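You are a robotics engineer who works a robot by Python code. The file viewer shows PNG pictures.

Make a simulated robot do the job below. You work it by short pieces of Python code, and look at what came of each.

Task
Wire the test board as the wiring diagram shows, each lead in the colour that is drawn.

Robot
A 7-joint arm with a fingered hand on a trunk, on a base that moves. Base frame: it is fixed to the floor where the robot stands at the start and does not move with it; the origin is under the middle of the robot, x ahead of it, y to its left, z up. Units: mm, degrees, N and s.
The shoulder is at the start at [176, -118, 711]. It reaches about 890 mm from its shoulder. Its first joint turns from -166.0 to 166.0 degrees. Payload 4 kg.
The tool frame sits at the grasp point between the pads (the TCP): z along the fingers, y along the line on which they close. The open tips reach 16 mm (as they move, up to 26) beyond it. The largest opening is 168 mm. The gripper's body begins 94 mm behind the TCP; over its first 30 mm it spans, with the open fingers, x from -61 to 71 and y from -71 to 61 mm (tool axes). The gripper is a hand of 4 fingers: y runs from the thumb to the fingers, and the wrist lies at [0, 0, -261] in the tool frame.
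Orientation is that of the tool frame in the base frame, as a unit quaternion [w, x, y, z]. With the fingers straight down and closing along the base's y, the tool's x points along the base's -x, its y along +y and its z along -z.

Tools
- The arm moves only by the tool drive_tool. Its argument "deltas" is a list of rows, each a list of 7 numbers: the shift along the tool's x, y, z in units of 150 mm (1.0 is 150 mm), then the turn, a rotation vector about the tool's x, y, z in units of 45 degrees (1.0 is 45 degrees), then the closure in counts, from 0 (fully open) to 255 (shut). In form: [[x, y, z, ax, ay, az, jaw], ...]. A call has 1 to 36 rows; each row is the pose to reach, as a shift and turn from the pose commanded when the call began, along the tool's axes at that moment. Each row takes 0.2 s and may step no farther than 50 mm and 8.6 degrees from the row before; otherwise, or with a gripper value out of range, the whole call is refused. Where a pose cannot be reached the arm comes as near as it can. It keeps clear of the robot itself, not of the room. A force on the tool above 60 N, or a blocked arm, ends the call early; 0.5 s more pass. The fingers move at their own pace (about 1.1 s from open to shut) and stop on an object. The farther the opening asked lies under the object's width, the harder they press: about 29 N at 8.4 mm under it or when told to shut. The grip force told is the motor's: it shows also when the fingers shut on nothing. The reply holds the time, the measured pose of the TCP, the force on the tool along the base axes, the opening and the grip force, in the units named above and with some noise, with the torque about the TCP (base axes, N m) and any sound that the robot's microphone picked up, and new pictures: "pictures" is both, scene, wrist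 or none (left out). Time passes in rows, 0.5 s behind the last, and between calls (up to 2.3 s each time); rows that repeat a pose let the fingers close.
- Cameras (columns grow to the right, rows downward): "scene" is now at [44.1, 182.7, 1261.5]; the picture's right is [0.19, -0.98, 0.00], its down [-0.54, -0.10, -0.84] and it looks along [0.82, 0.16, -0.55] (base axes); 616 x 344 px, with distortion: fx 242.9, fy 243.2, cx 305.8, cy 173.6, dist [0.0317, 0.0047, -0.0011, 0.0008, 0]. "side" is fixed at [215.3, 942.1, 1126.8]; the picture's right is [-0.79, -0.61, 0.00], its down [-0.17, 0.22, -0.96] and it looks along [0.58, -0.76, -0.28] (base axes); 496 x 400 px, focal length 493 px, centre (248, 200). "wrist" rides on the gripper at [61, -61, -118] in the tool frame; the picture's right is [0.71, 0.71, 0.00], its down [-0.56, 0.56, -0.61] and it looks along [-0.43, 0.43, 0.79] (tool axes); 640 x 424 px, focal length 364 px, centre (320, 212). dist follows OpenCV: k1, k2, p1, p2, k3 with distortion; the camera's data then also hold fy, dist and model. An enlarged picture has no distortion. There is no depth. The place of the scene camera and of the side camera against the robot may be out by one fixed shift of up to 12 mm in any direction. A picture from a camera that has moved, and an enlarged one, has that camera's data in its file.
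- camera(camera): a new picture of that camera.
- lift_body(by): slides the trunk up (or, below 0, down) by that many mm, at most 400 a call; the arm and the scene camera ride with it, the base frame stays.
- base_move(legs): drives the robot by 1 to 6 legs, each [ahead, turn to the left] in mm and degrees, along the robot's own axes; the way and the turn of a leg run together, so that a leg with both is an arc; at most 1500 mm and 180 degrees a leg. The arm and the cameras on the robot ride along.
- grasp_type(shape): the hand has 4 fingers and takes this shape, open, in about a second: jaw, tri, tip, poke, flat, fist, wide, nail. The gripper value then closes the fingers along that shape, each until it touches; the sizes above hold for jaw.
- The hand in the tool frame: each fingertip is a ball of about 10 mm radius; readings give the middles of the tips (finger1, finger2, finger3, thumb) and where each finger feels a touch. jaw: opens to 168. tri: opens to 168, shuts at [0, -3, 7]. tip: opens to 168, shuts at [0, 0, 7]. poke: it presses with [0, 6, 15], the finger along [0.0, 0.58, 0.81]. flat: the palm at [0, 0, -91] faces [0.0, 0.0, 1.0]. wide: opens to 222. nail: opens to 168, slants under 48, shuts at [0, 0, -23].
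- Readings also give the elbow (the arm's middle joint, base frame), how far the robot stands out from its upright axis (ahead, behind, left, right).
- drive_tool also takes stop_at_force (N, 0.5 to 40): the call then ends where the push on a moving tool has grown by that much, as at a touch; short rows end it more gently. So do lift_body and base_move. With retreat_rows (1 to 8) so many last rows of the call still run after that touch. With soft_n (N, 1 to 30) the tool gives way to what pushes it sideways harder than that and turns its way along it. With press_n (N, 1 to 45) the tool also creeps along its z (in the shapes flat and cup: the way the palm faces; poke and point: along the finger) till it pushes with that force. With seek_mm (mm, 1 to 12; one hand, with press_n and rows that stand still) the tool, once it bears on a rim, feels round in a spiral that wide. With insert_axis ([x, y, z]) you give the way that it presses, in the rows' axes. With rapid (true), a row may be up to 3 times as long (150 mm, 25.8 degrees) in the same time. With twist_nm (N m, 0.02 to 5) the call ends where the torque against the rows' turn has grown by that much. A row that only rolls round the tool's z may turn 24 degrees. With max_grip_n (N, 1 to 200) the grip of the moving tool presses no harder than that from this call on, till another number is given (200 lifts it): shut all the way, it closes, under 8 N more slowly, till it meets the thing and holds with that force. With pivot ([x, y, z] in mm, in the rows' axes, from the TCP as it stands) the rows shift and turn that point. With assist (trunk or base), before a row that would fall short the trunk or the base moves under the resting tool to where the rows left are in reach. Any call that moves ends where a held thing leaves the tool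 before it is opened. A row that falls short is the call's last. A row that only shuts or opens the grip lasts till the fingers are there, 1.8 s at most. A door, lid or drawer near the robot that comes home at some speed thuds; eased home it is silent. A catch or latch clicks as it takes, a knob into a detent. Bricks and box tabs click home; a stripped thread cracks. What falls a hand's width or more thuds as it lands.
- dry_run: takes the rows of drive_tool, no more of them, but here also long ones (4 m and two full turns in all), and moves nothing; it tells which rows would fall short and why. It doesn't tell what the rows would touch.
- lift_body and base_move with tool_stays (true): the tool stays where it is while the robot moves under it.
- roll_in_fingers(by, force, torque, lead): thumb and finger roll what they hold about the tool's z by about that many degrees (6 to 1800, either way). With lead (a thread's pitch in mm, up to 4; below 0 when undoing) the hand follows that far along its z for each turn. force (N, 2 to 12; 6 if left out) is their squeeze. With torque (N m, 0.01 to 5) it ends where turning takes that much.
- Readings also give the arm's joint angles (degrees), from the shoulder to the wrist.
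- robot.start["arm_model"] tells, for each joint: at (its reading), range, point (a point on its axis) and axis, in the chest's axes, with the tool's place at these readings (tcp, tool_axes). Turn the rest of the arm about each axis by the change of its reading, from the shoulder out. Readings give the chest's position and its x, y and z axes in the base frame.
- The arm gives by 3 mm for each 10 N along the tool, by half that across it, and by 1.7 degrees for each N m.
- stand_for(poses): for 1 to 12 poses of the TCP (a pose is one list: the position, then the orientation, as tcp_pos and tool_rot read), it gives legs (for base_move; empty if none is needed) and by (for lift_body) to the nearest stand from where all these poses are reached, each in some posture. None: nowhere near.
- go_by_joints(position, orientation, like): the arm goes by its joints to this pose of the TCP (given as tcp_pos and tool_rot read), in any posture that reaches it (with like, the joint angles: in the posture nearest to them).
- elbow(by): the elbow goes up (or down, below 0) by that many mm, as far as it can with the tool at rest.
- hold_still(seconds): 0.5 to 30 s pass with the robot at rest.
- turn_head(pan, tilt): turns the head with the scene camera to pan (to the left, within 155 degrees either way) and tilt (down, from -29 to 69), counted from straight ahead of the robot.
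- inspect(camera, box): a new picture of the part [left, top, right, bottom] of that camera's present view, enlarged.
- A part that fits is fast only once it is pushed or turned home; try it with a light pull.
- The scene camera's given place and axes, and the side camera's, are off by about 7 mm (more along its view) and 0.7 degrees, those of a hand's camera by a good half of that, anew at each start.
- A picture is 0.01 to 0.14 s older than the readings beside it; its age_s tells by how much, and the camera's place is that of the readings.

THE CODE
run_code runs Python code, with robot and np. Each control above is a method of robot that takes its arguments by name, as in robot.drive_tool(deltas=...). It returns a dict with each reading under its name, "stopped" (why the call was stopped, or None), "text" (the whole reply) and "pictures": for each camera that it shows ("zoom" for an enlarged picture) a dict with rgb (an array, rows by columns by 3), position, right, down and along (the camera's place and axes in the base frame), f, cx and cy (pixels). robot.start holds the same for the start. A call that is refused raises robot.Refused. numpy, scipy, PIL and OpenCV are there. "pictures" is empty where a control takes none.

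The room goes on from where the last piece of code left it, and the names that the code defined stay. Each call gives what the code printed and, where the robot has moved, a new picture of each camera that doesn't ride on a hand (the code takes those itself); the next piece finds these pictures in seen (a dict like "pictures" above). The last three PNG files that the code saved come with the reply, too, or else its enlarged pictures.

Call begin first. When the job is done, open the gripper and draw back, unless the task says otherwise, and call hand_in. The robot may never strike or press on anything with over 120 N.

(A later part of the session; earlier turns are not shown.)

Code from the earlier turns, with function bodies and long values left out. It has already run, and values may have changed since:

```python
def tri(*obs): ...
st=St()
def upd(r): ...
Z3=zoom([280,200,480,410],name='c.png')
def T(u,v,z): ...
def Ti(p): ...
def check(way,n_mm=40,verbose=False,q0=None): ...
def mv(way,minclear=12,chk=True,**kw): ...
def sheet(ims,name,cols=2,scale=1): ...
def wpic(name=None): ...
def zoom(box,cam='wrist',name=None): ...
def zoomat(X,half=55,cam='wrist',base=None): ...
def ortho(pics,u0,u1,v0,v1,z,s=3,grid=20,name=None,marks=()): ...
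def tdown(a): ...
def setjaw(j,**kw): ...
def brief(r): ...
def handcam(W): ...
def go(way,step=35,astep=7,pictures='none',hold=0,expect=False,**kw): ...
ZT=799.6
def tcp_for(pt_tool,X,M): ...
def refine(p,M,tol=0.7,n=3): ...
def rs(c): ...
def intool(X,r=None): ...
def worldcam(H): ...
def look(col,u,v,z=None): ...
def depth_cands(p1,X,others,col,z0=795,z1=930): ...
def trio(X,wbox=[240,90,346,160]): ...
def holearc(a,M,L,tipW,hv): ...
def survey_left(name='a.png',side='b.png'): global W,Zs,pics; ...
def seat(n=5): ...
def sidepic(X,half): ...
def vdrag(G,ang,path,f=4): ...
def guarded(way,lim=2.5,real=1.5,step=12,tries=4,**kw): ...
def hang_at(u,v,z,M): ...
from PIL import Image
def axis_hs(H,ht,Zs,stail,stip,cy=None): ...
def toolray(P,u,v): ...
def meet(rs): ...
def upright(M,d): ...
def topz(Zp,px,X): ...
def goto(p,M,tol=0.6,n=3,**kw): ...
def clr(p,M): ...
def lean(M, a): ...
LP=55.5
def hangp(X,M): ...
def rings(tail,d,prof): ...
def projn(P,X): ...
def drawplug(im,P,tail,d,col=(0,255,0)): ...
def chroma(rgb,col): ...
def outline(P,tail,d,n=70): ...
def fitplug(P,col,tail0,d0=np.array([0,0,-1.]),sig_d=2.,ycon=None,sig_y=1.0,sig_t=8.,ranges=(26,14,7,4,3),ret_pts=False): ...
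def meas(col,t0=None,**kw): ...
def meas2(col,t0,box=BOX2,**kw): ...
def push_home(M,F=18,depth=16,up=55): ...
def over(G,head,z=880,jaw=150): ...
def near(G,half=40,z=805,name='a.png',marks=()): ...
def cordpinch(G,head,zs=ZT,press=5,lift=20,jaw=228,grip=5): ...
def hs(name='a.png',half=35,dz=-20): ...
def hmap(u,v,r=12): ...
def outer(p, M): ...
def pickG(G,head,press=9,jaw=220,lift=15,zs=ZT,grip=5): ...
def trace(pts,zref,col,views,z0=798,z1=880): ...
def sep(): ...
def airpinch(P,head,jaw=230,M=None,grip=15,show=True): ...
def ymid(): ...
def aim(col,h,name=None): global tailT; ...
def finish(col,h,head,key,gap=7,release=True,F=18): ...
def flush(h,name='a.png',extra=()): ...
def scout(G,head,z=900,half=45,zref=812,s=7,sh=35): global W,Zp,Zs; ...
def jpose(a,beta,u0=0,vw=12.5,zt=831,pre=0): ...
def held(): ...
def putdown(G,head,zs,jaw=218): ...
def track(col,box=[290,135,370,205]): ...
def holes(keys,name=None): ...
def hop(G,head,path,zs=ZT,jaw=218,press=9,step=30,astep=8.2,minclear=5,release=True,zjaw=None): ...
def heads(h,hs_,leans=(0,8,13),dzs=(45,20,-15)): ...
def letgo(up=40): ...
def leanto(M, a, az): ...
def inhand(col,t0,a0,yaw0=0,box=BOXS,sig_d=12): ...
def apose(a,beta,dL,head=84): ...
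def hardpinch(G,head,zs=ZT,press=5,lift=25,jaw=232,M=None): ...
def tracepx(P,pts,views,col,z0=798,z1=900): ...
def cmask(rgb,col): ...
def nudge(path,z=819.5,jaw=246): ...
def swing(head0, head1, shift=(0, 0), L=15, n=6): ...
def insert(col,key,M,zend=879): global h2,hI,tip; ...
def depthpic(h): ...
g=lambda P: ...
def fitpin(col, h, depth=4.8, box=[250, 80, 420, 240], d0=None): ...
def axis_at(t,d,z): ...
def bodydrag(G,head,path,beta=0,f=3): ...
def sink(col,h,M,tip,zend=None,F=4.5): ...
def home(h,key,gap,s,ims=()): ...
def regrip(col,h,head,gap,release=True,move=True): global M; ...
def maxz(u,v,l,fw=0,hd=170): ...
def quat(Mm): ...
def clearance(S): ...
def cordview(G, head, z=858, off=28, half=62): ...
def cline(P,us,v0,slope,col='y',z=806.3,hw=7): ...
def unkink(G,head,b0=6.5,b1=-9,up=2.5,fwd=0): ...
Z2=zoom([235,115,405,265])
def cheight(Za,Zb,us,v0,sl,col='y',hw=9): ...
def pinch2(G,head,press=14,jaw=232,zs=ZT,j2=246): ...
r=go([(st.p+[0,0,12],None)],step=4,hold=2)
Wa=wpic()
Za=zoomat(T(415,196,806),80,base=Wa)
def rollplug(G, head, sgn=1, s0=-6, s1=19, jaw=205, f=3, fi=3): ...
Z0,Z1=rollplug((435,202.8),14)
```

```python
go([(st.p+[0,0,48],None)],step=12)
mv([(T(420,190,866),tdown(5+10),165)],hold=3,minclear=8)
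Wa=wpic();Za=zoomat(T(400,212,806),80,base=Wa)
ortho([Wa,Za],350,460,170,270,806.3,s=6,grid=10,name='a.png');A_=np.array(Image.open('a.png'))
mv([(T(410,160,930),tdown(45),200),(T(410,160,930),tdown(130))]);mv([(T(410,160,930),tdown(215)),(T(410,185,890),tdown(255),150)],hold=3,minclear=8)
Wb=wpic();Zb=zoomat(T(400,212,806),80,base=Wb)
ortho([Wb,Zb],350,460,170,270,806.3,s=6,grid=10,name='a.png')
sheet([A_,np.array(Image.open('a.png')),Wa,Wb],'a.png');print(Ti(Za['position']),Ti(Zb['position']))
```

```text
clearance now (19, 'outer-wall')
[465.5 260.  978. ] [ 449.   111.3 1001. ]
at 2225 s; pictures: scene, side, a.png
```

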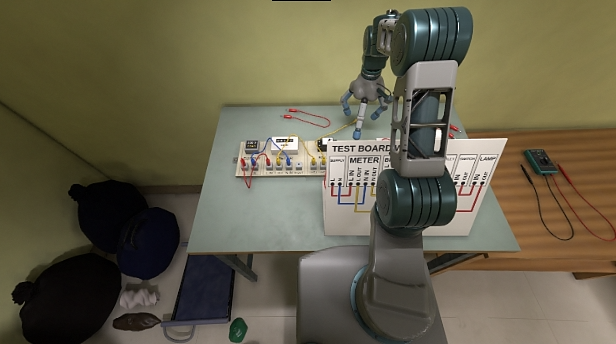

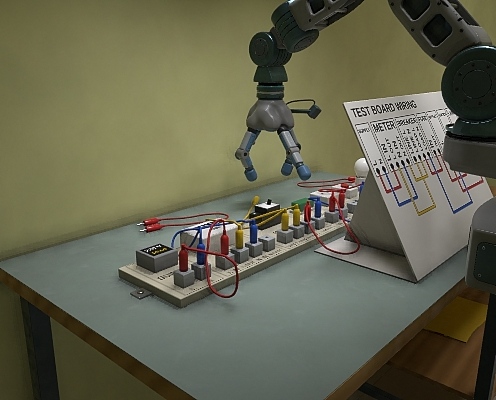

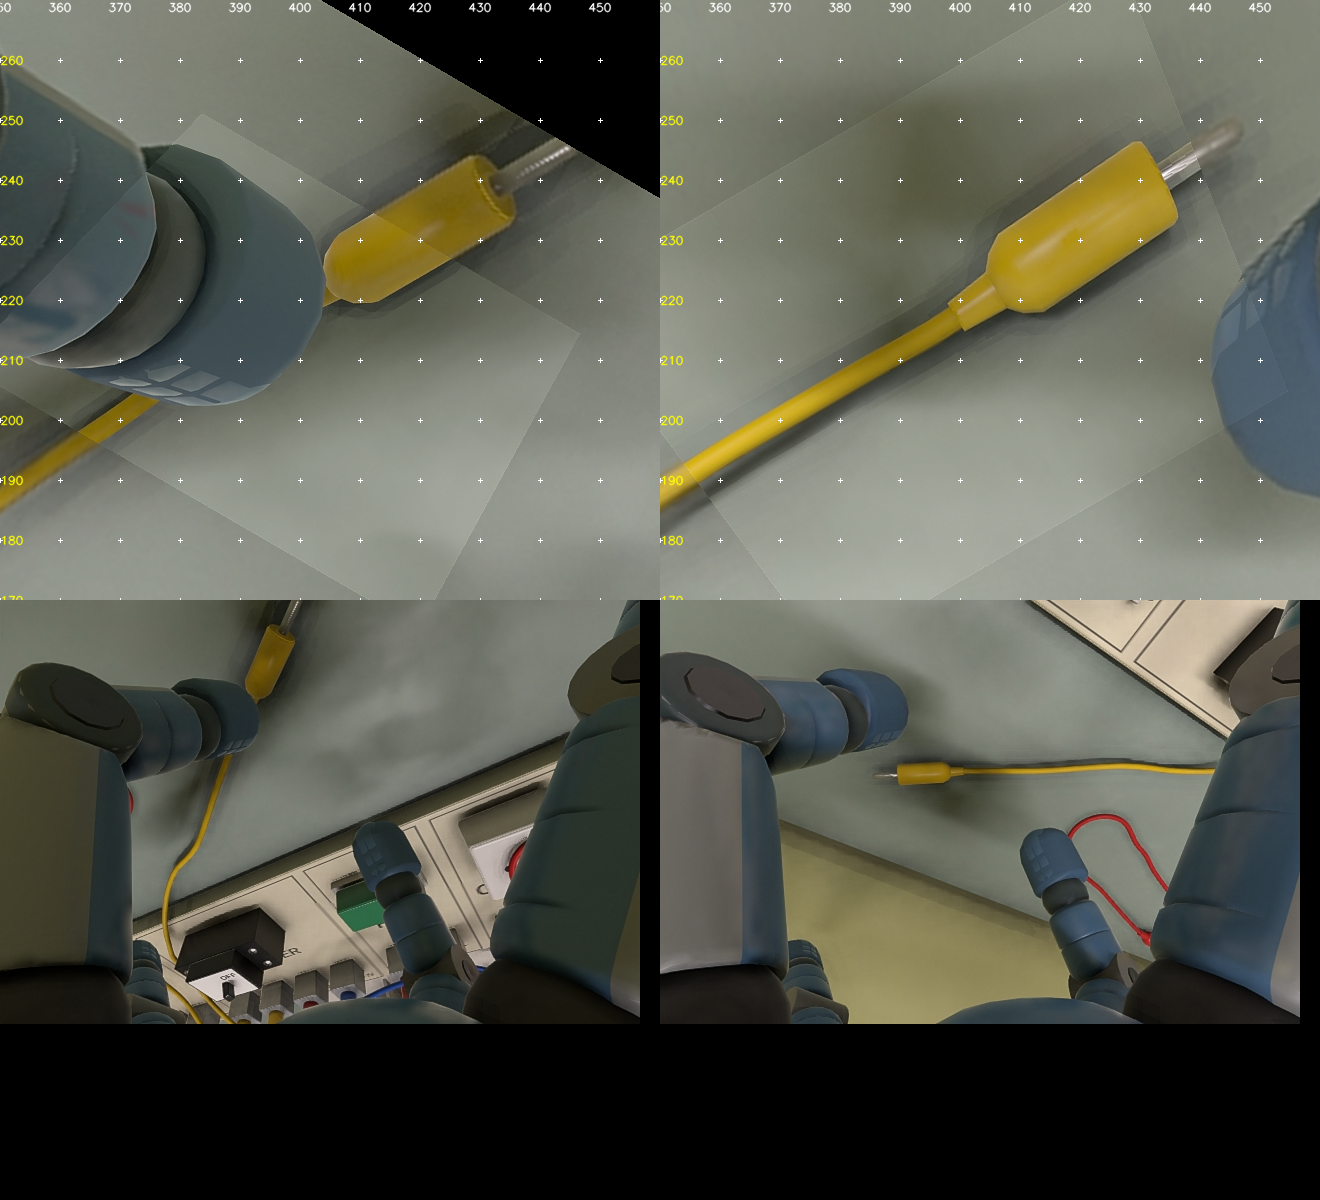

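```python
mv([(T(410,160,930),tdown(215),200),(T(410,160,930),tdown(130))]);mv([(T(410,160,930),tdown(45)),(T(380,195,864),tdown(40),130)],hold=3,minclear=8)
Wa=wpic();Za=zoomat(T(388,210,806),80,base=Wa)
ortho([Wa,Za],350,460,170,270,806.3,s=6,grid=10,name='a.png')
cheight(Za,Zb,np.array([360,366,372,378,382,386,390,394,397,402,404]),217.5,0.6)
```

```text
clearance now (14, 'cam-wall')
360 193.5 nan h nan v nan
366 197.8 197.8 h 6.7 v 197.8
372 202.4 201.2 h 5.6 v 201.9
378 207.4 204.7 h 4.2 v 206.4
382 210.8 207.0 h 3.2 v 209.5
386 213.8 209.3 h 2.5 v 212.3
390 216.0 211.6 h 2.6 v 214.5
394 217.8 213.8 h 2.9 v 216.4
397 219.3 215.6 h 3.3 v 218.0
402 222.0 219.0 h 3.9 v 221.0
404 223.1 220.4 h 4.2 v 222.2
at 2233 s; pictures: scene, side, a.png
```

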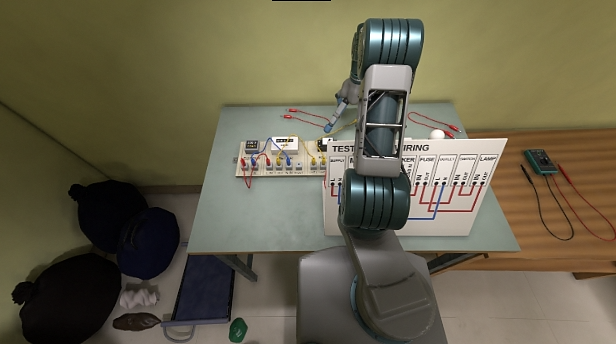

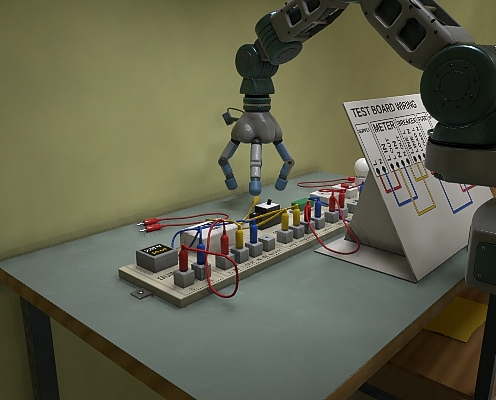

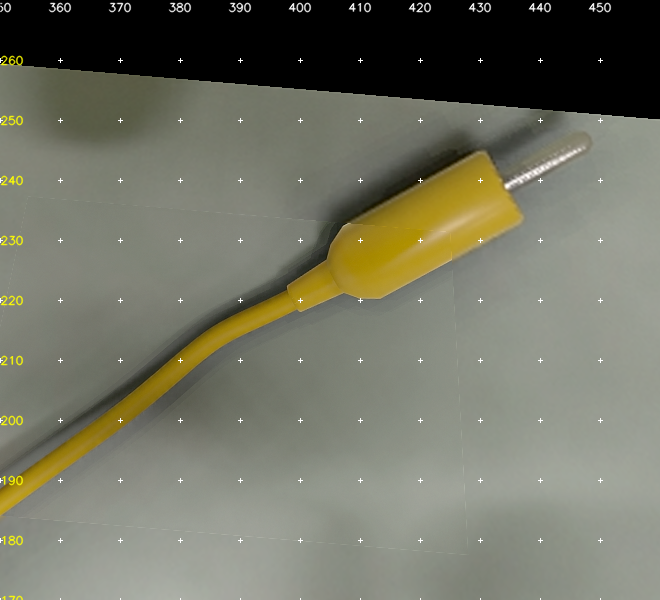

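```python
Z0=hardpinch((375.3,204.3),25,press=8,lift=16)
Z1=zoom([235,75,465,255])
sheet([g(Z0),g(Z1)],'a.png')
```

```text
outer [[20, 11, 2], [20, 11, 2]]
clearance now (12, 'cam-wall')
t 2237.9 tcp [374.4 204.4 818.1] F [-0.1, -0.2, 1.6] gap 13.8 grip 0.2 tips [0.2, 17.6, 6.7] [0.1, -16.9, 6.8] touch [None, [-5.6, 17.9, 17.7], None, [-6.3, -17.1, 18.1]] 
t 2241.0 tcp [374.3 205.5 813.1] F [-0.63, 0.1, 8.08] gap 14.6 grip 28.6 tips [0.3, 5.9, -0.1] [-0.1, -8.1, 1.8] touch [[99.9, 0.6, 13.0], None, [-98.5, -0.1, 12.6], None] 
t 2241.8 tcp [374.3 205.7 813.1] F [-0.76, -0.02, 8.07] gap 14.6 grip 28.7 tips [0.3, 5.9, -0.1] [-0.1, -8.1, 1.8] touch [[98.6, 0.6, 12.8], None, [-98.8, -0.4, 13.2], None] 
t 2242.8 tcp [374.1 204.4 824.8] F [0.1, 0.4, 0.3] gap 14.5 grip 28.8 tips [0.3, 5.9, -0.1] [-0.1, -8.1, 1.8] touch None 
sep 14.0
at 2243 s; pictures: scene, side, a.png
```

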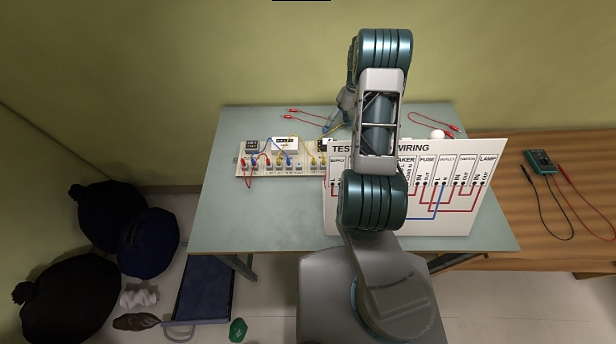

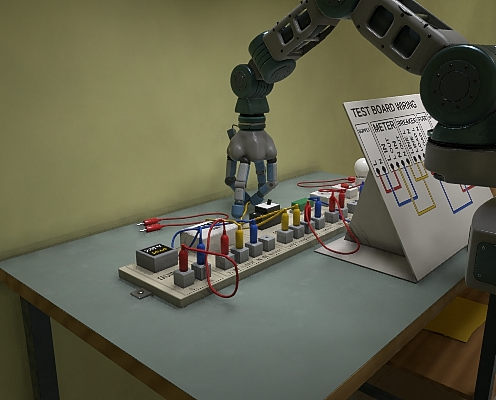

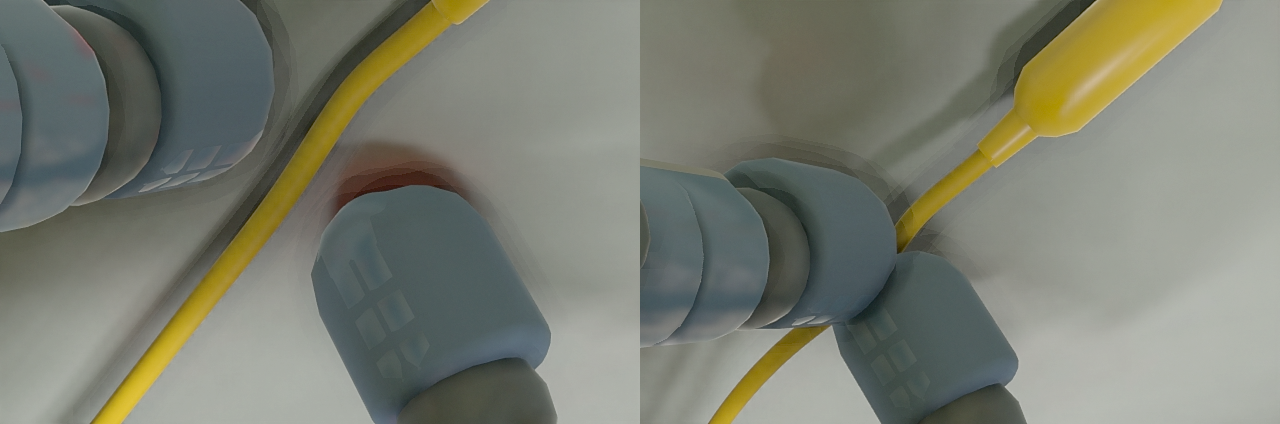

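```python
M=tdown(25);ims=[]
for p in [(372,200,845),(372,196,870),(372,190,900)]:
    r=go([(T(*p),M)],step=5,hold=2);brief(r);ims.append(g(zoom([235,55,465,235])))
Zs=sidepic(st.p-[0,0,40],50)
sheet(ims+[Zs],'a.png')
```

```text
t 2244.4 tcp [373.  200.1 844.6] F [-0.03, -0.02, -0.23] gap 14.5 grip 29.1 tips [0.3, 5.9, -0.1] [-0.1, -8.1, 1.8] touch None 
t 2246.2 tcp [369.9 196.3 871.4] F [0.17, 0.38, -0.19] gap 14.5 grip 28.9 tips [0.3, 5.9, -0.1] [-0.1, -8.1, 1.8] touch None 
t 2248.4 tcp [373.6 190.6 899.2] F [-0.31, 0.36, -0.06] gap 14.5 grip 28.9 tips [0.3, 5.9, -0.1] [-0.1, -8.1, 1.8] touch None
at 2249 s; pictures: scene, side, a.png
```

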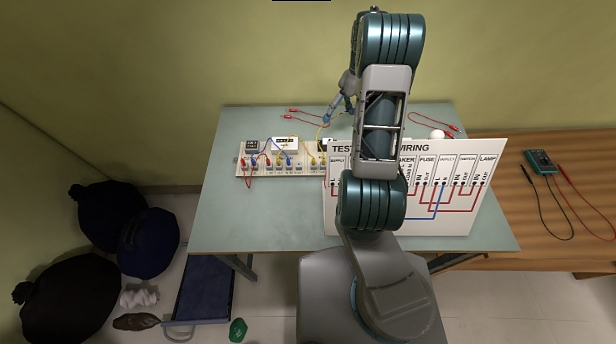

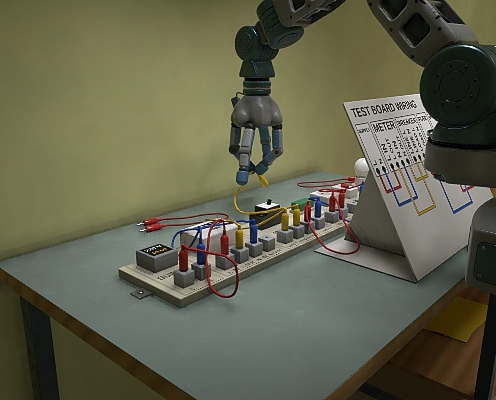

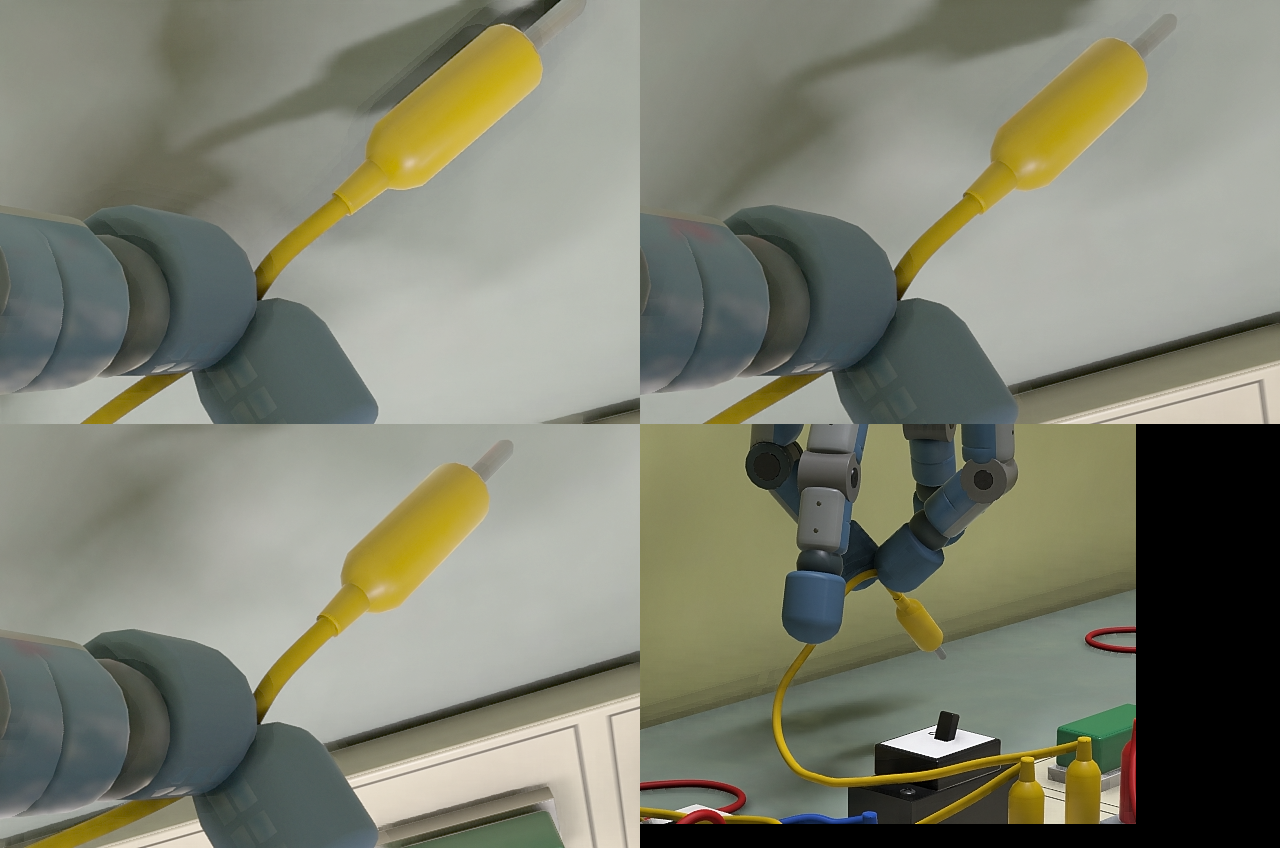

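```python
r=mv([(T(372,186,880),tdown(44))],astep=4,hold=1,minclear=8)
r=mv([(T(372,190,845),tdown(44)),(T(370,190,826),tdown(44))],step=4,hold=1,minclear=8);brief(r);Z0=zoom([235,55,465,235])
M=swing(44,6,shift=(0,-6),L=13,n=7);Z1=zoom([235,55,465,235])
r=go([(st.p+[0,0,35],None)],step=5,hold=2);brief(r);Z2=zoom([235,55,465,235])
r=go([(st.p+[0,0,38],None)],step=5,hold=2);brief(r);Z3=zoom([235,55,465,235])
sheet([g(Z0),g(Z1),g(Z2),g(Z3)],'a.png')
```

```text
clearance now (21, 'cam-wall')
t 2253.3 tcp [369.8 189.9 827.7] F [-0.4, -0.3, 3.3] gap 14.5 grip 28.8 tips [0.3, 5.9, -0.1] [-0.1, -8.1, 1.8] touch [None, None, [-99.1, -0.1, 11.8], None] 
Traceback (most recent call last):
  File "code375", line 4, in <module>
    M=swing(44,6,shift=(0,-6),L=13,n=7);Z1=zoom([235,55,465,235])
  File "code285", line 6, in swing
    M=tdown(a);p=T(q[0],q[1],t[2]);o=outer(p,M);assert min(o[0]+o[1])>=-1,(a,o);way.append((p,M))
                                                       ^^^^^^^^^^^^^^^^^^
AssertionError: (np.float64(38.57142857142857), [[30, 21, 12], [-36, 9, 7]])
at 2253 s; pictures: scene, side, 2813_zoom.png
```

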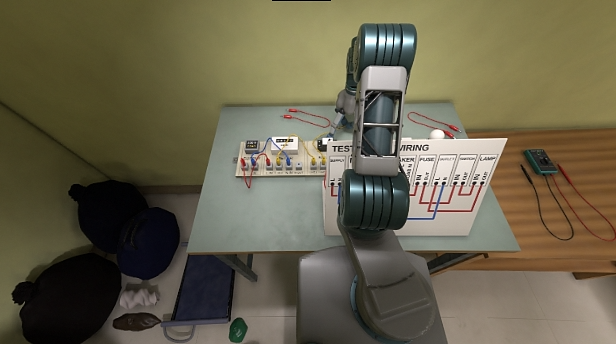

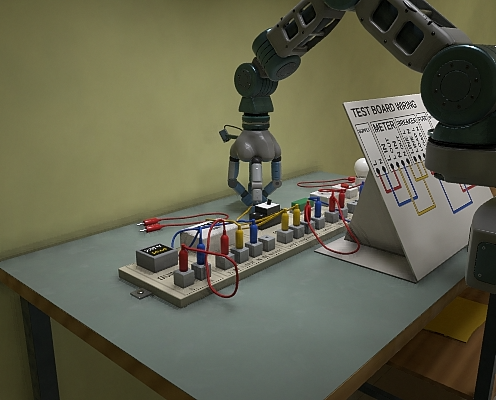

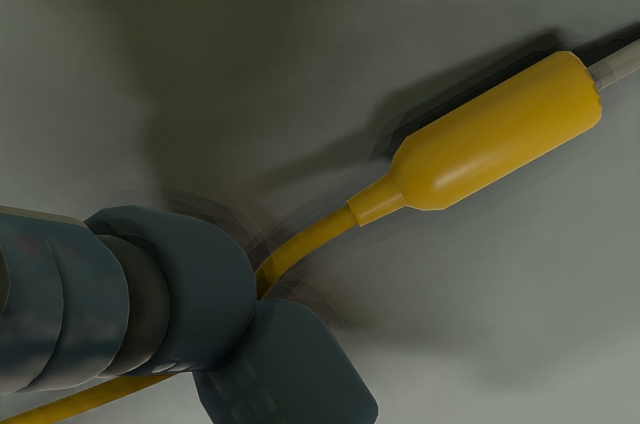

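```python
t=Ti(st.p);J=t[:2]+13*np.array([np.cos(np.radians(44)),np.sin(np.radians(44))]);way=[]
for s in np.linspace(0,1,8)[1:]:
    a=44-38*s;q=J+np.array([0,-6])*s-13*np.array([np.cos(np.radians(a)),np.sin(np.radians(a))]);way.append((T(q[0],q[1],828-5*s),tdown(a)))
print(check(way))
r=go(way,step=8,astep=8,hold=1);brief(r);M=way[-1][1];Z1=zoom([235,55,465,235])
r=go([(st.p+[0,0,35],None)],step=5,hold=2);brief(r);Z2=zoom([235,55,465,235])
r=go([(st.p+[0,0,40],None)],step=5,hold=2);brief(r);Z3=zoom([235,55,465,235])
sheet([g(Z1),g(Z2),g(Z3),sidepic(st.p-[0,0,40],50)],'a.png')
```

```text
{'clear': (21, 'cam-wall'), 'err': np.float64(0.0), 'lim': 3, 'q': [-21.0, 25.0, 47.0, 85.0, 0.0, 48.0, 169.0]}
t 2255.2 tcp [364.9 187.1 822.7] F [-10.5, 0.8, 3.3] gap 14.7 grip 28.7 tips [0.3, 5.9, -0.1] [-0.1, -8.1, 1.8] touch None 
t 2257.1 tcp [366.3 190.3 855.1] F [-3.7, 0.02, 1.02] gap 14.7 grip 29.6 tips [0.3, 5.9, -0.1] [-0.1, -8.1, 1.8] touch None 
t 2259.3 tcp [367.8 191.9 896.2] F [-2.8, -0.06, -0.5] gap 14.7 grip 28.7 tips [0.3, 5.9, -0.1] [-0.1, -8.1, 1.8] touch None
at 2259 s; pictures: scene, side, a.png
```

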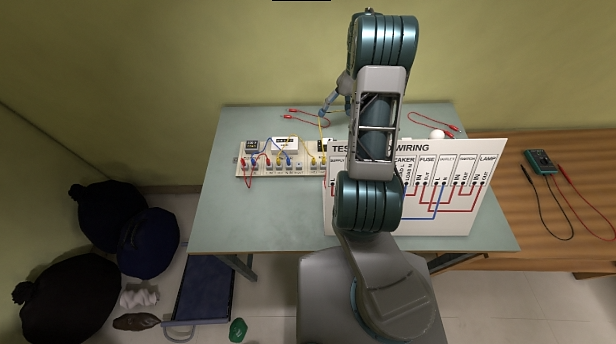

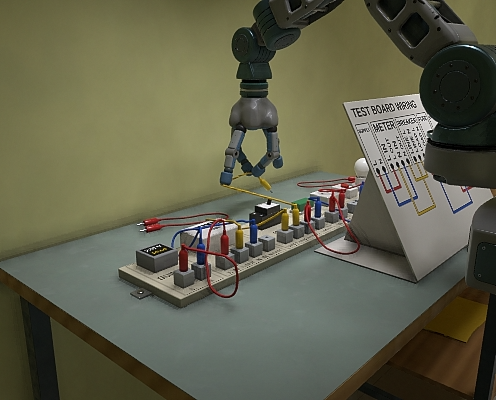

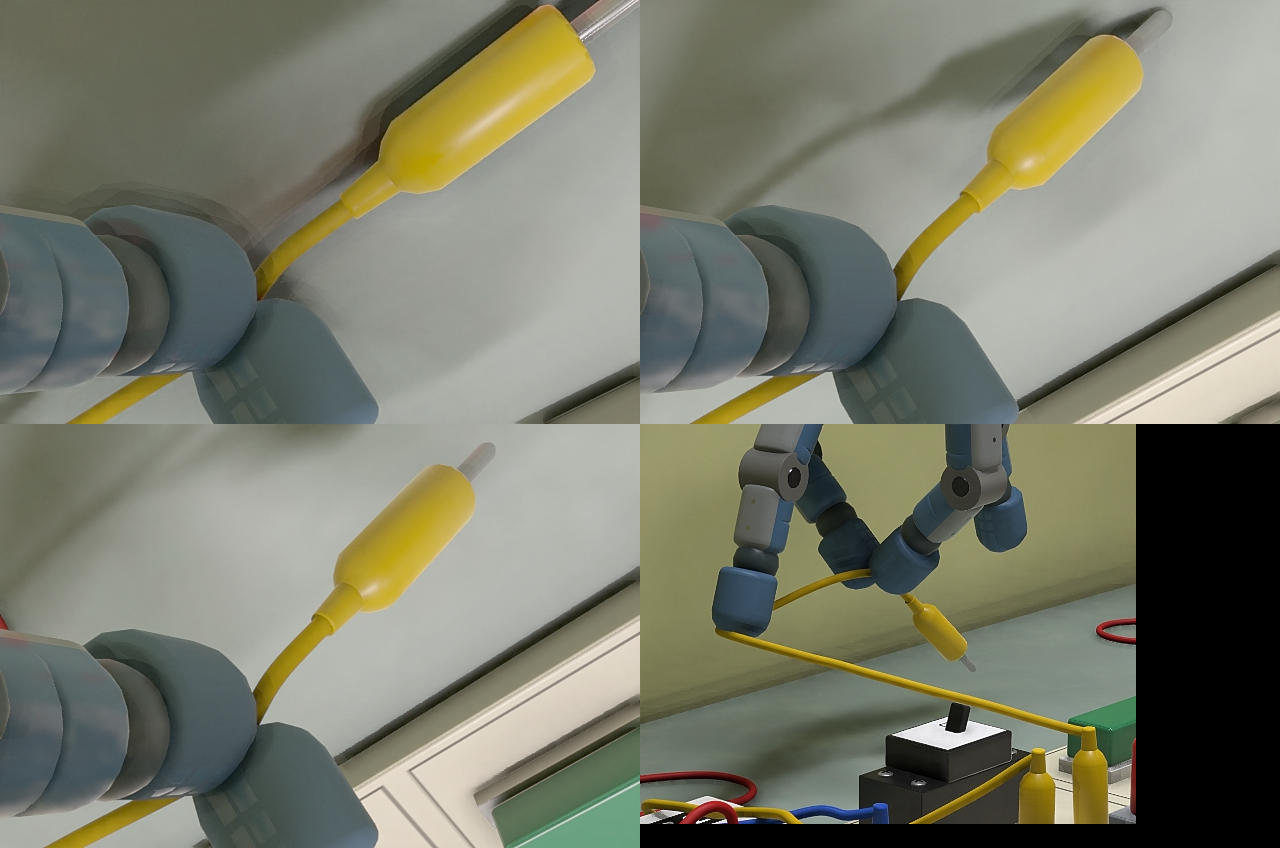

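```python
r=mv([(T(366,184,905),tdown(22)),(T(362,176,930),tdown(50)),(T(362,176,975),tdown(85))],step=8,astep=5,hold=2);brief(r)
Zs=sidepic(T(320,110,915),95)
sheet([Zs,wpic()],'a.png')
```

```text
clearance now (24, 'outer-wall')
t 2263.4 tcp [360.5 174.7 977.3] F [-0.03, 0.1, -0.02] gap 14.6 grip 28.8 tips [0.3, 5.9, -0.1] [-0.1, -8.1, 1.8] touch None
at 2264 s; pictures: scene, side, a.png
```

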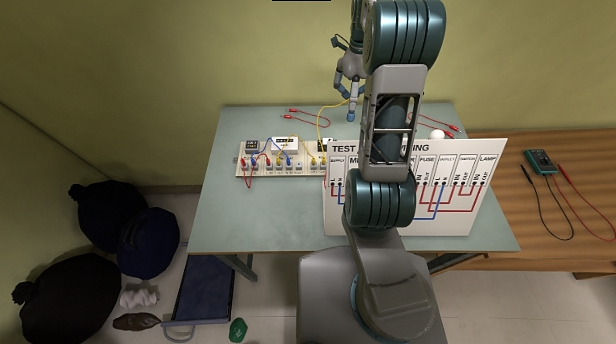

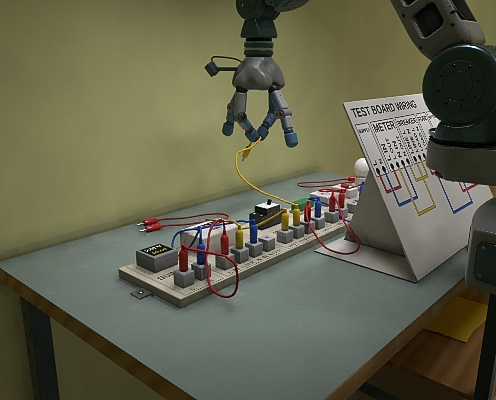

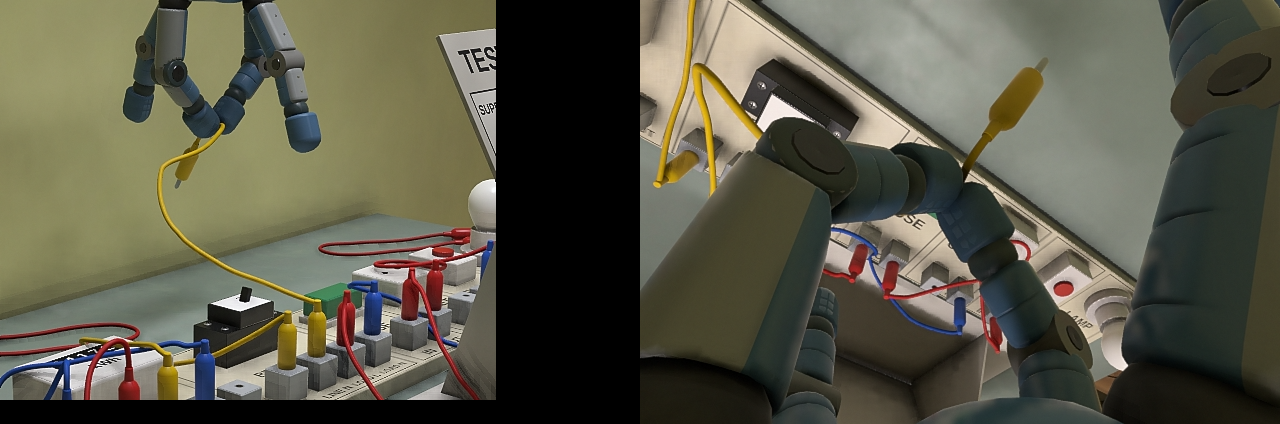

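```python
r=mv([(T(358,168,975),tdown(150)),(T(355,168,970),tdown(205))],astep=6,hold=1);brief(r)
r=mv([(T(353,175,950),tdown(268))],astep=5,hold=3);brief(r)
Z=zoom([235,55,465,235]);H=handcam(Z);Zs=sidepic(st.p-[0,0,35],60)
sheet([g(Z),Zs,wpic(),sidepic(T(320,110,900),95)],'a.png')
```

```text
t 2268.8 tcp [355.5 169.3 968.7] F [0.5, -0.6, 0.2] gap 14.5 grip 28.6 tips [0.3, 5.9, -0.1] [-0.1, -8.1, 1.8] touch None 
t 2272.4 tcp [353.8 174.9 949.9] F [0.19, -0.11, -0.41] gap 14.3 grip 28.8 tips [0.3, 5.9, -0.1] [-0.1, -8.1, 1.8] touch None
at 2272 s; pictures: scene, side, a.png
```

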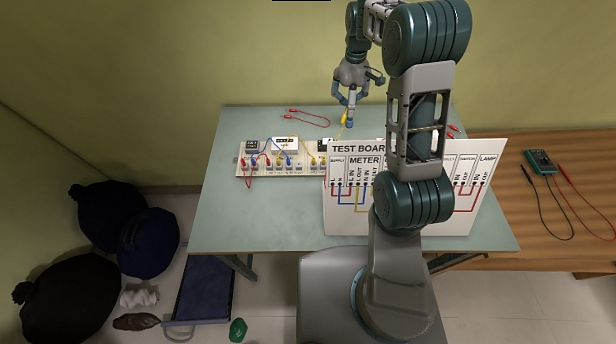

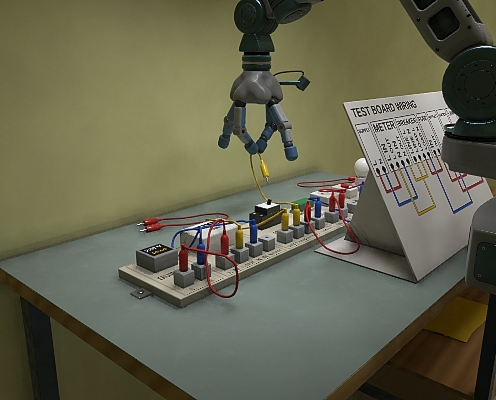

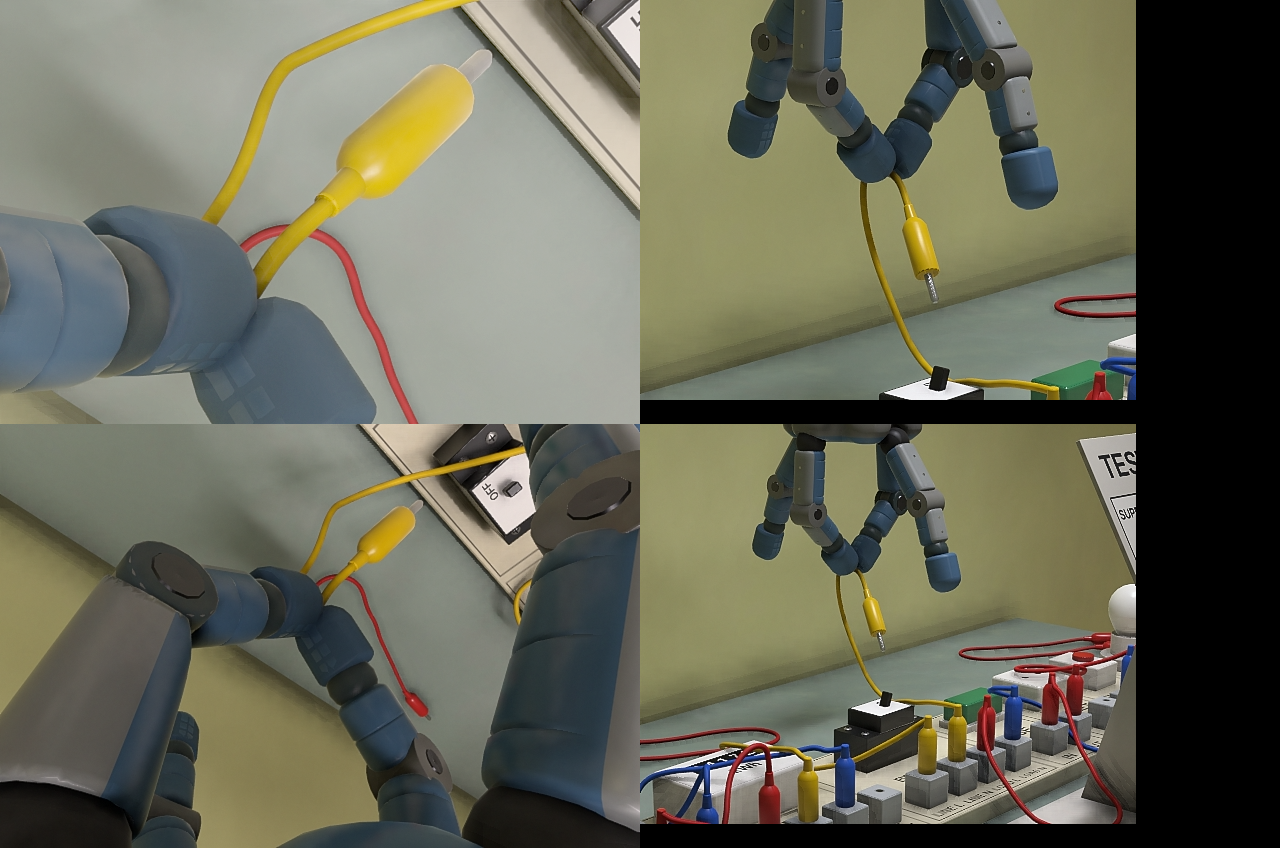

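```python
Hw=worldcam(H)
tp,e1=tri((Hw,488,53),(Zs,294,302));tl,e2=tri((Hw,327,205),(Zs,269,207))
print(intool(tp),e1,intool(tl),e2,np.linalg.norm(tp-tl),Ti(tp),Ti(tl))
t,d,inf=fitplug(Hw,'y',tl,d0=(tp-tl)/np.linalg.norm(tp-tl),sig_d=5,sig_t=2);print(intool(t),intool(t+d*LP),inf['n'],inf['med'],np.degrees(np.arcsin(-d[2])))
```

```text
[55.3 18.  65.1] [0.3, 0.3] [22.   1.9 23.7] [1.1, 1.1] 55.53003226155163 [333.6 120.3 884.9] [351.1 153.  926.2]
[21.   2.9 24.6] [54.3 19.  65.9] 65 0.09 48.039490459504016
at 2272 s; pictures: none, as the robot has not moved
```

```python
M=tdown(284)
r=mv([(T(338,186,920),M),(T(338,186,875),M)],step=6,astep=4,hold=2);brief(r)
Z=zoom([235,55,465,235]);H=handcam(Z);Hw=worldcam(H)
t,d,inf=fitplug(Hw,'y',st.p+st.R@np.array([21,2.9,24.6]),d0=st.R@np.array([33.3,16.1,41.3])/55.4,sig_d=6,sig_t=2.5);print(Ti(t),Ti(t+d*LP),inf['n'],inf['med'],np.degrees(np.arcsin(-d[2])))
sheet([drawplug(g(Z),Hw,t,d),wpic(),sidepic(T(320,110,860),70)],'a.png')
```

```text
clearance now (18, 'outer-wall')
t 2275.7 tcp [337.  184.6 874.5] F [0.06, 0.04, 0.33] gap 14.3 grip 29.1 tips [0.3, 5.9, -0.1] [-0.1, -8.1, 1.8] touch None 
[336.7 162.6 851.6] [337.3 129.2 807.3] 35 0.23 52.99823123033598
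at 2276 s; pictures: scene, side, a.png
```

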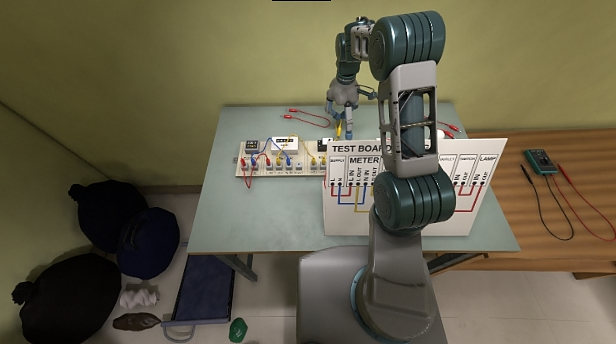

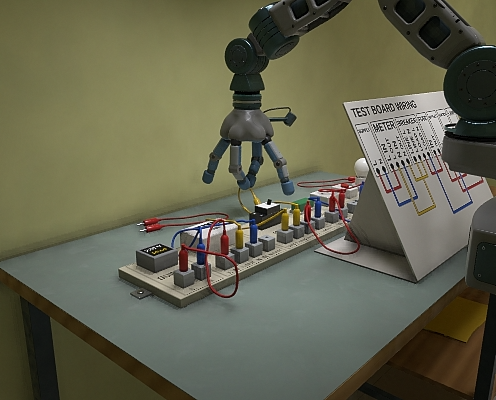

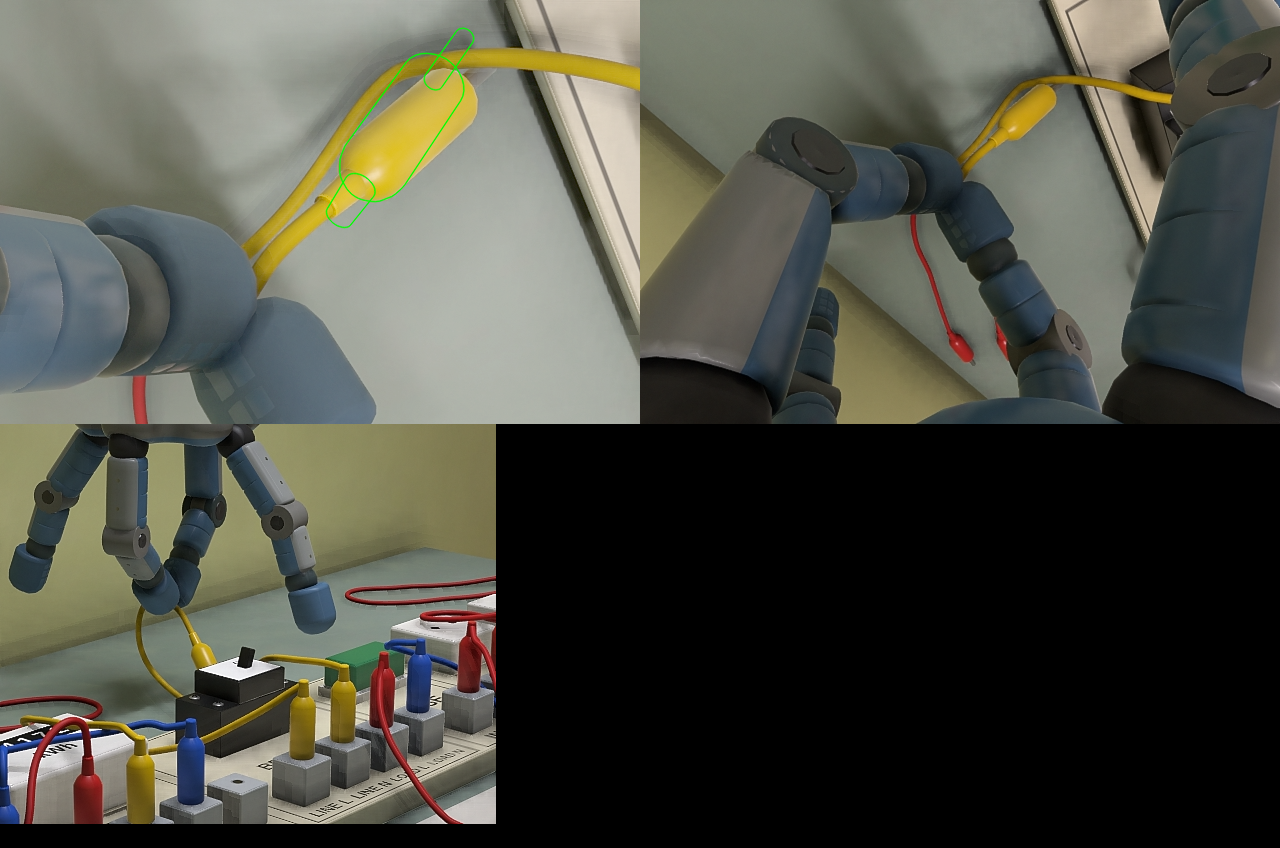

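```python
ims=[]
for p in [(337,179,866),(335,158,875),(334,138,880),(334,122,879)]:
    r=mv([(T(*p),M)],step=3,hold=1,minclear=8);brief(r);ims.append(g(zoom([205,45,435,225])))
sheet(ims+[sidepic(T(330,120,860),60)],'a.png')
```

```text
clearance now (24, 'outer-wall')
t 2277.2 tcp [337.5 178.2 865.7] F [1.2, -0.1, -0.7] gap 14.3 grip 28.9 tips [0.3, 5.9, -0.1] [-0.1, -8.1, 1.8] touch None 
t 2279.4 tcp [334.  160.6 873.3] F [1.1, 0.1, 0.6] gap 14.3 grip 29.2 tips [0.3, 5.9, -0.1] [-0.1, -8.1, 1.8] touch None 
t 2281.6 tcp [332.9 137.6 879.9] F [-0.1, -0.4, -0.2] gap 14.3 grip 29.3 tips [0.3, 5.9, -0.1] [-0.1, -8.1, 1.8] touch None 
t 2283.4 tcp [333.3 121.5 880. ] F [0.3, 0.7, -0.9] gap 14.3 grip 29.2 tips [0.3, 5.9, -0.1] [-0.1, -8.1, 1.8] touch None
at 2284 s; pictures: scene, side, a.png
```

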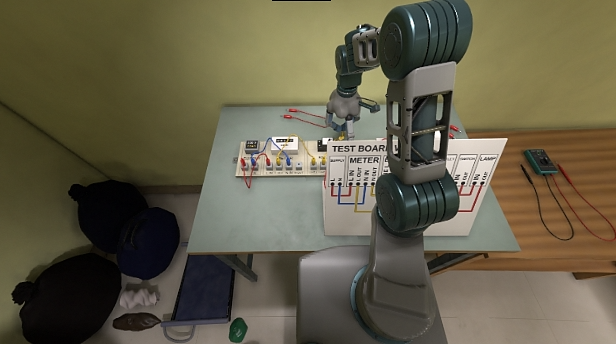

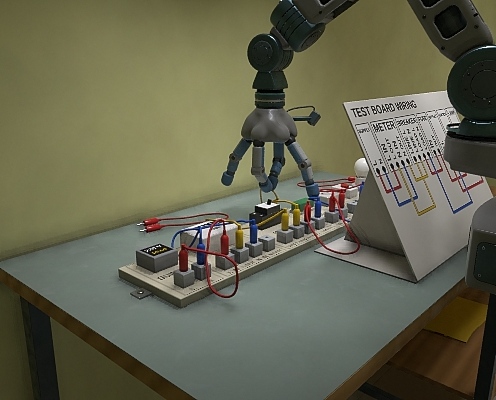

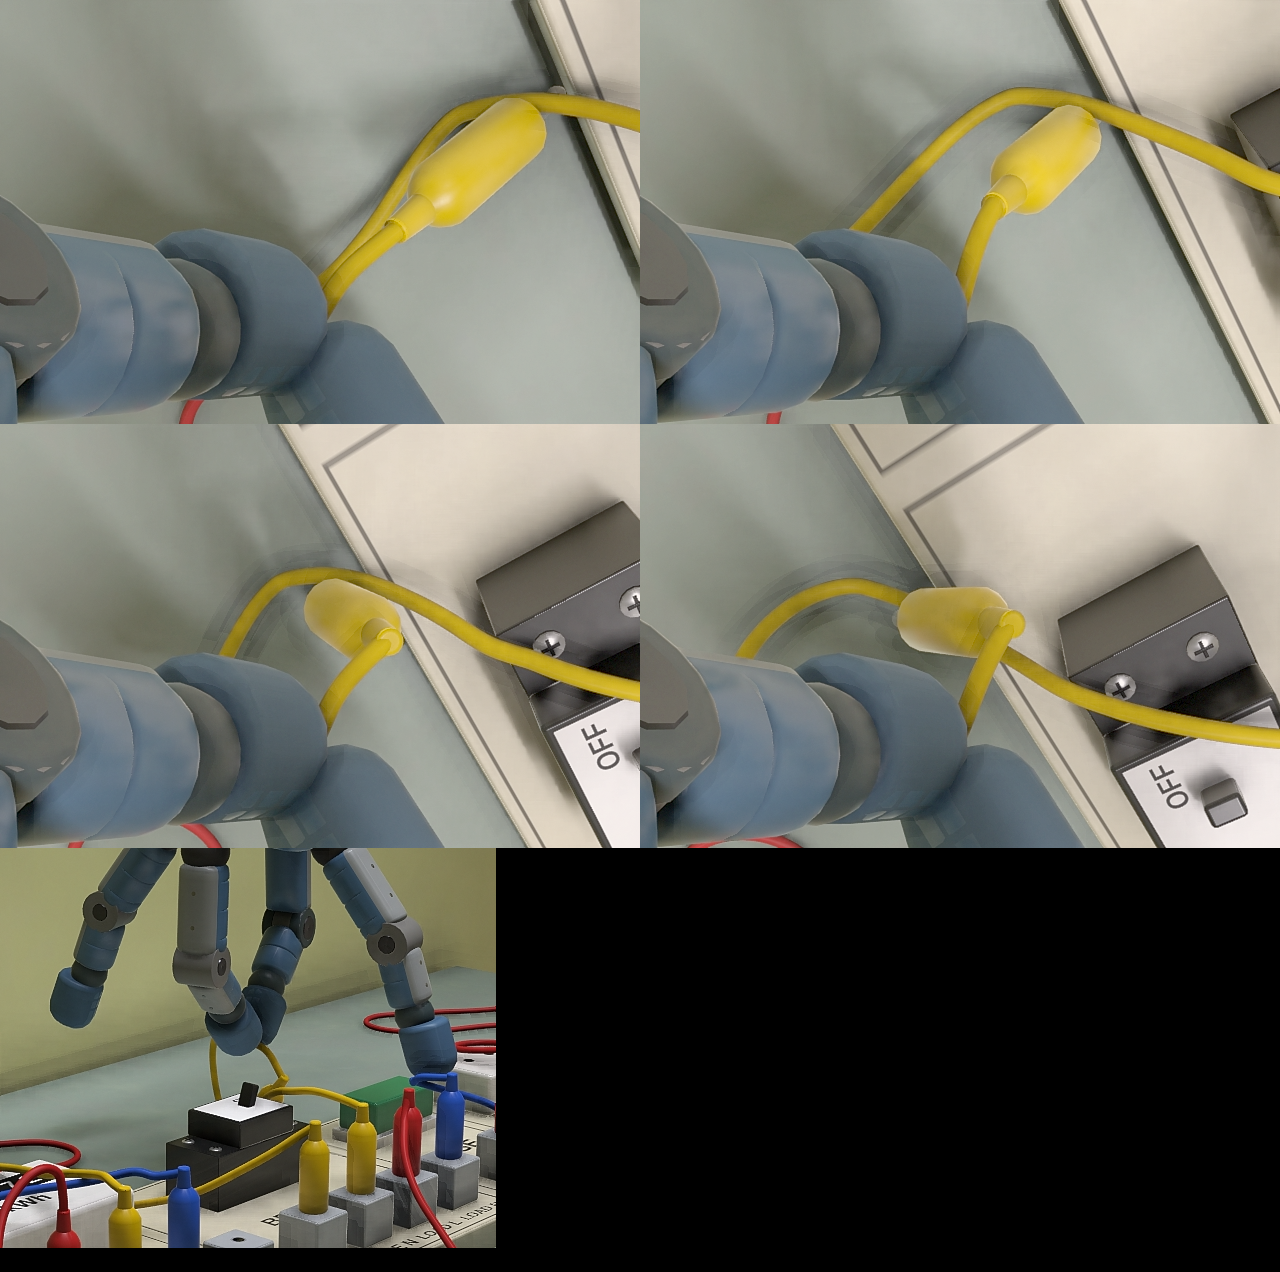

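```python
r=mv([(T(332,152,882),M),(T(332,160,930),M)],step=5,hold=4,minclear=8);brief(r)
Z=zoom([205,45,435,225]);Hw=worldcam(handcam(Z));Zs=sidepic(st.p-[0,0,40],50)
sheet([g(Z),Zs,wpic()],'a.png')
```

```text
t 2288.4 tcp [335.3 159.4 931.4] F [-0.11, 0.31, 0.19] gap 14.3 grip 29.4 tips [0.3, 5.9, -0.1] [-0.1, -8.1, 1.8] touch None
at 2288 s; pictures: scene, side, a.png
```

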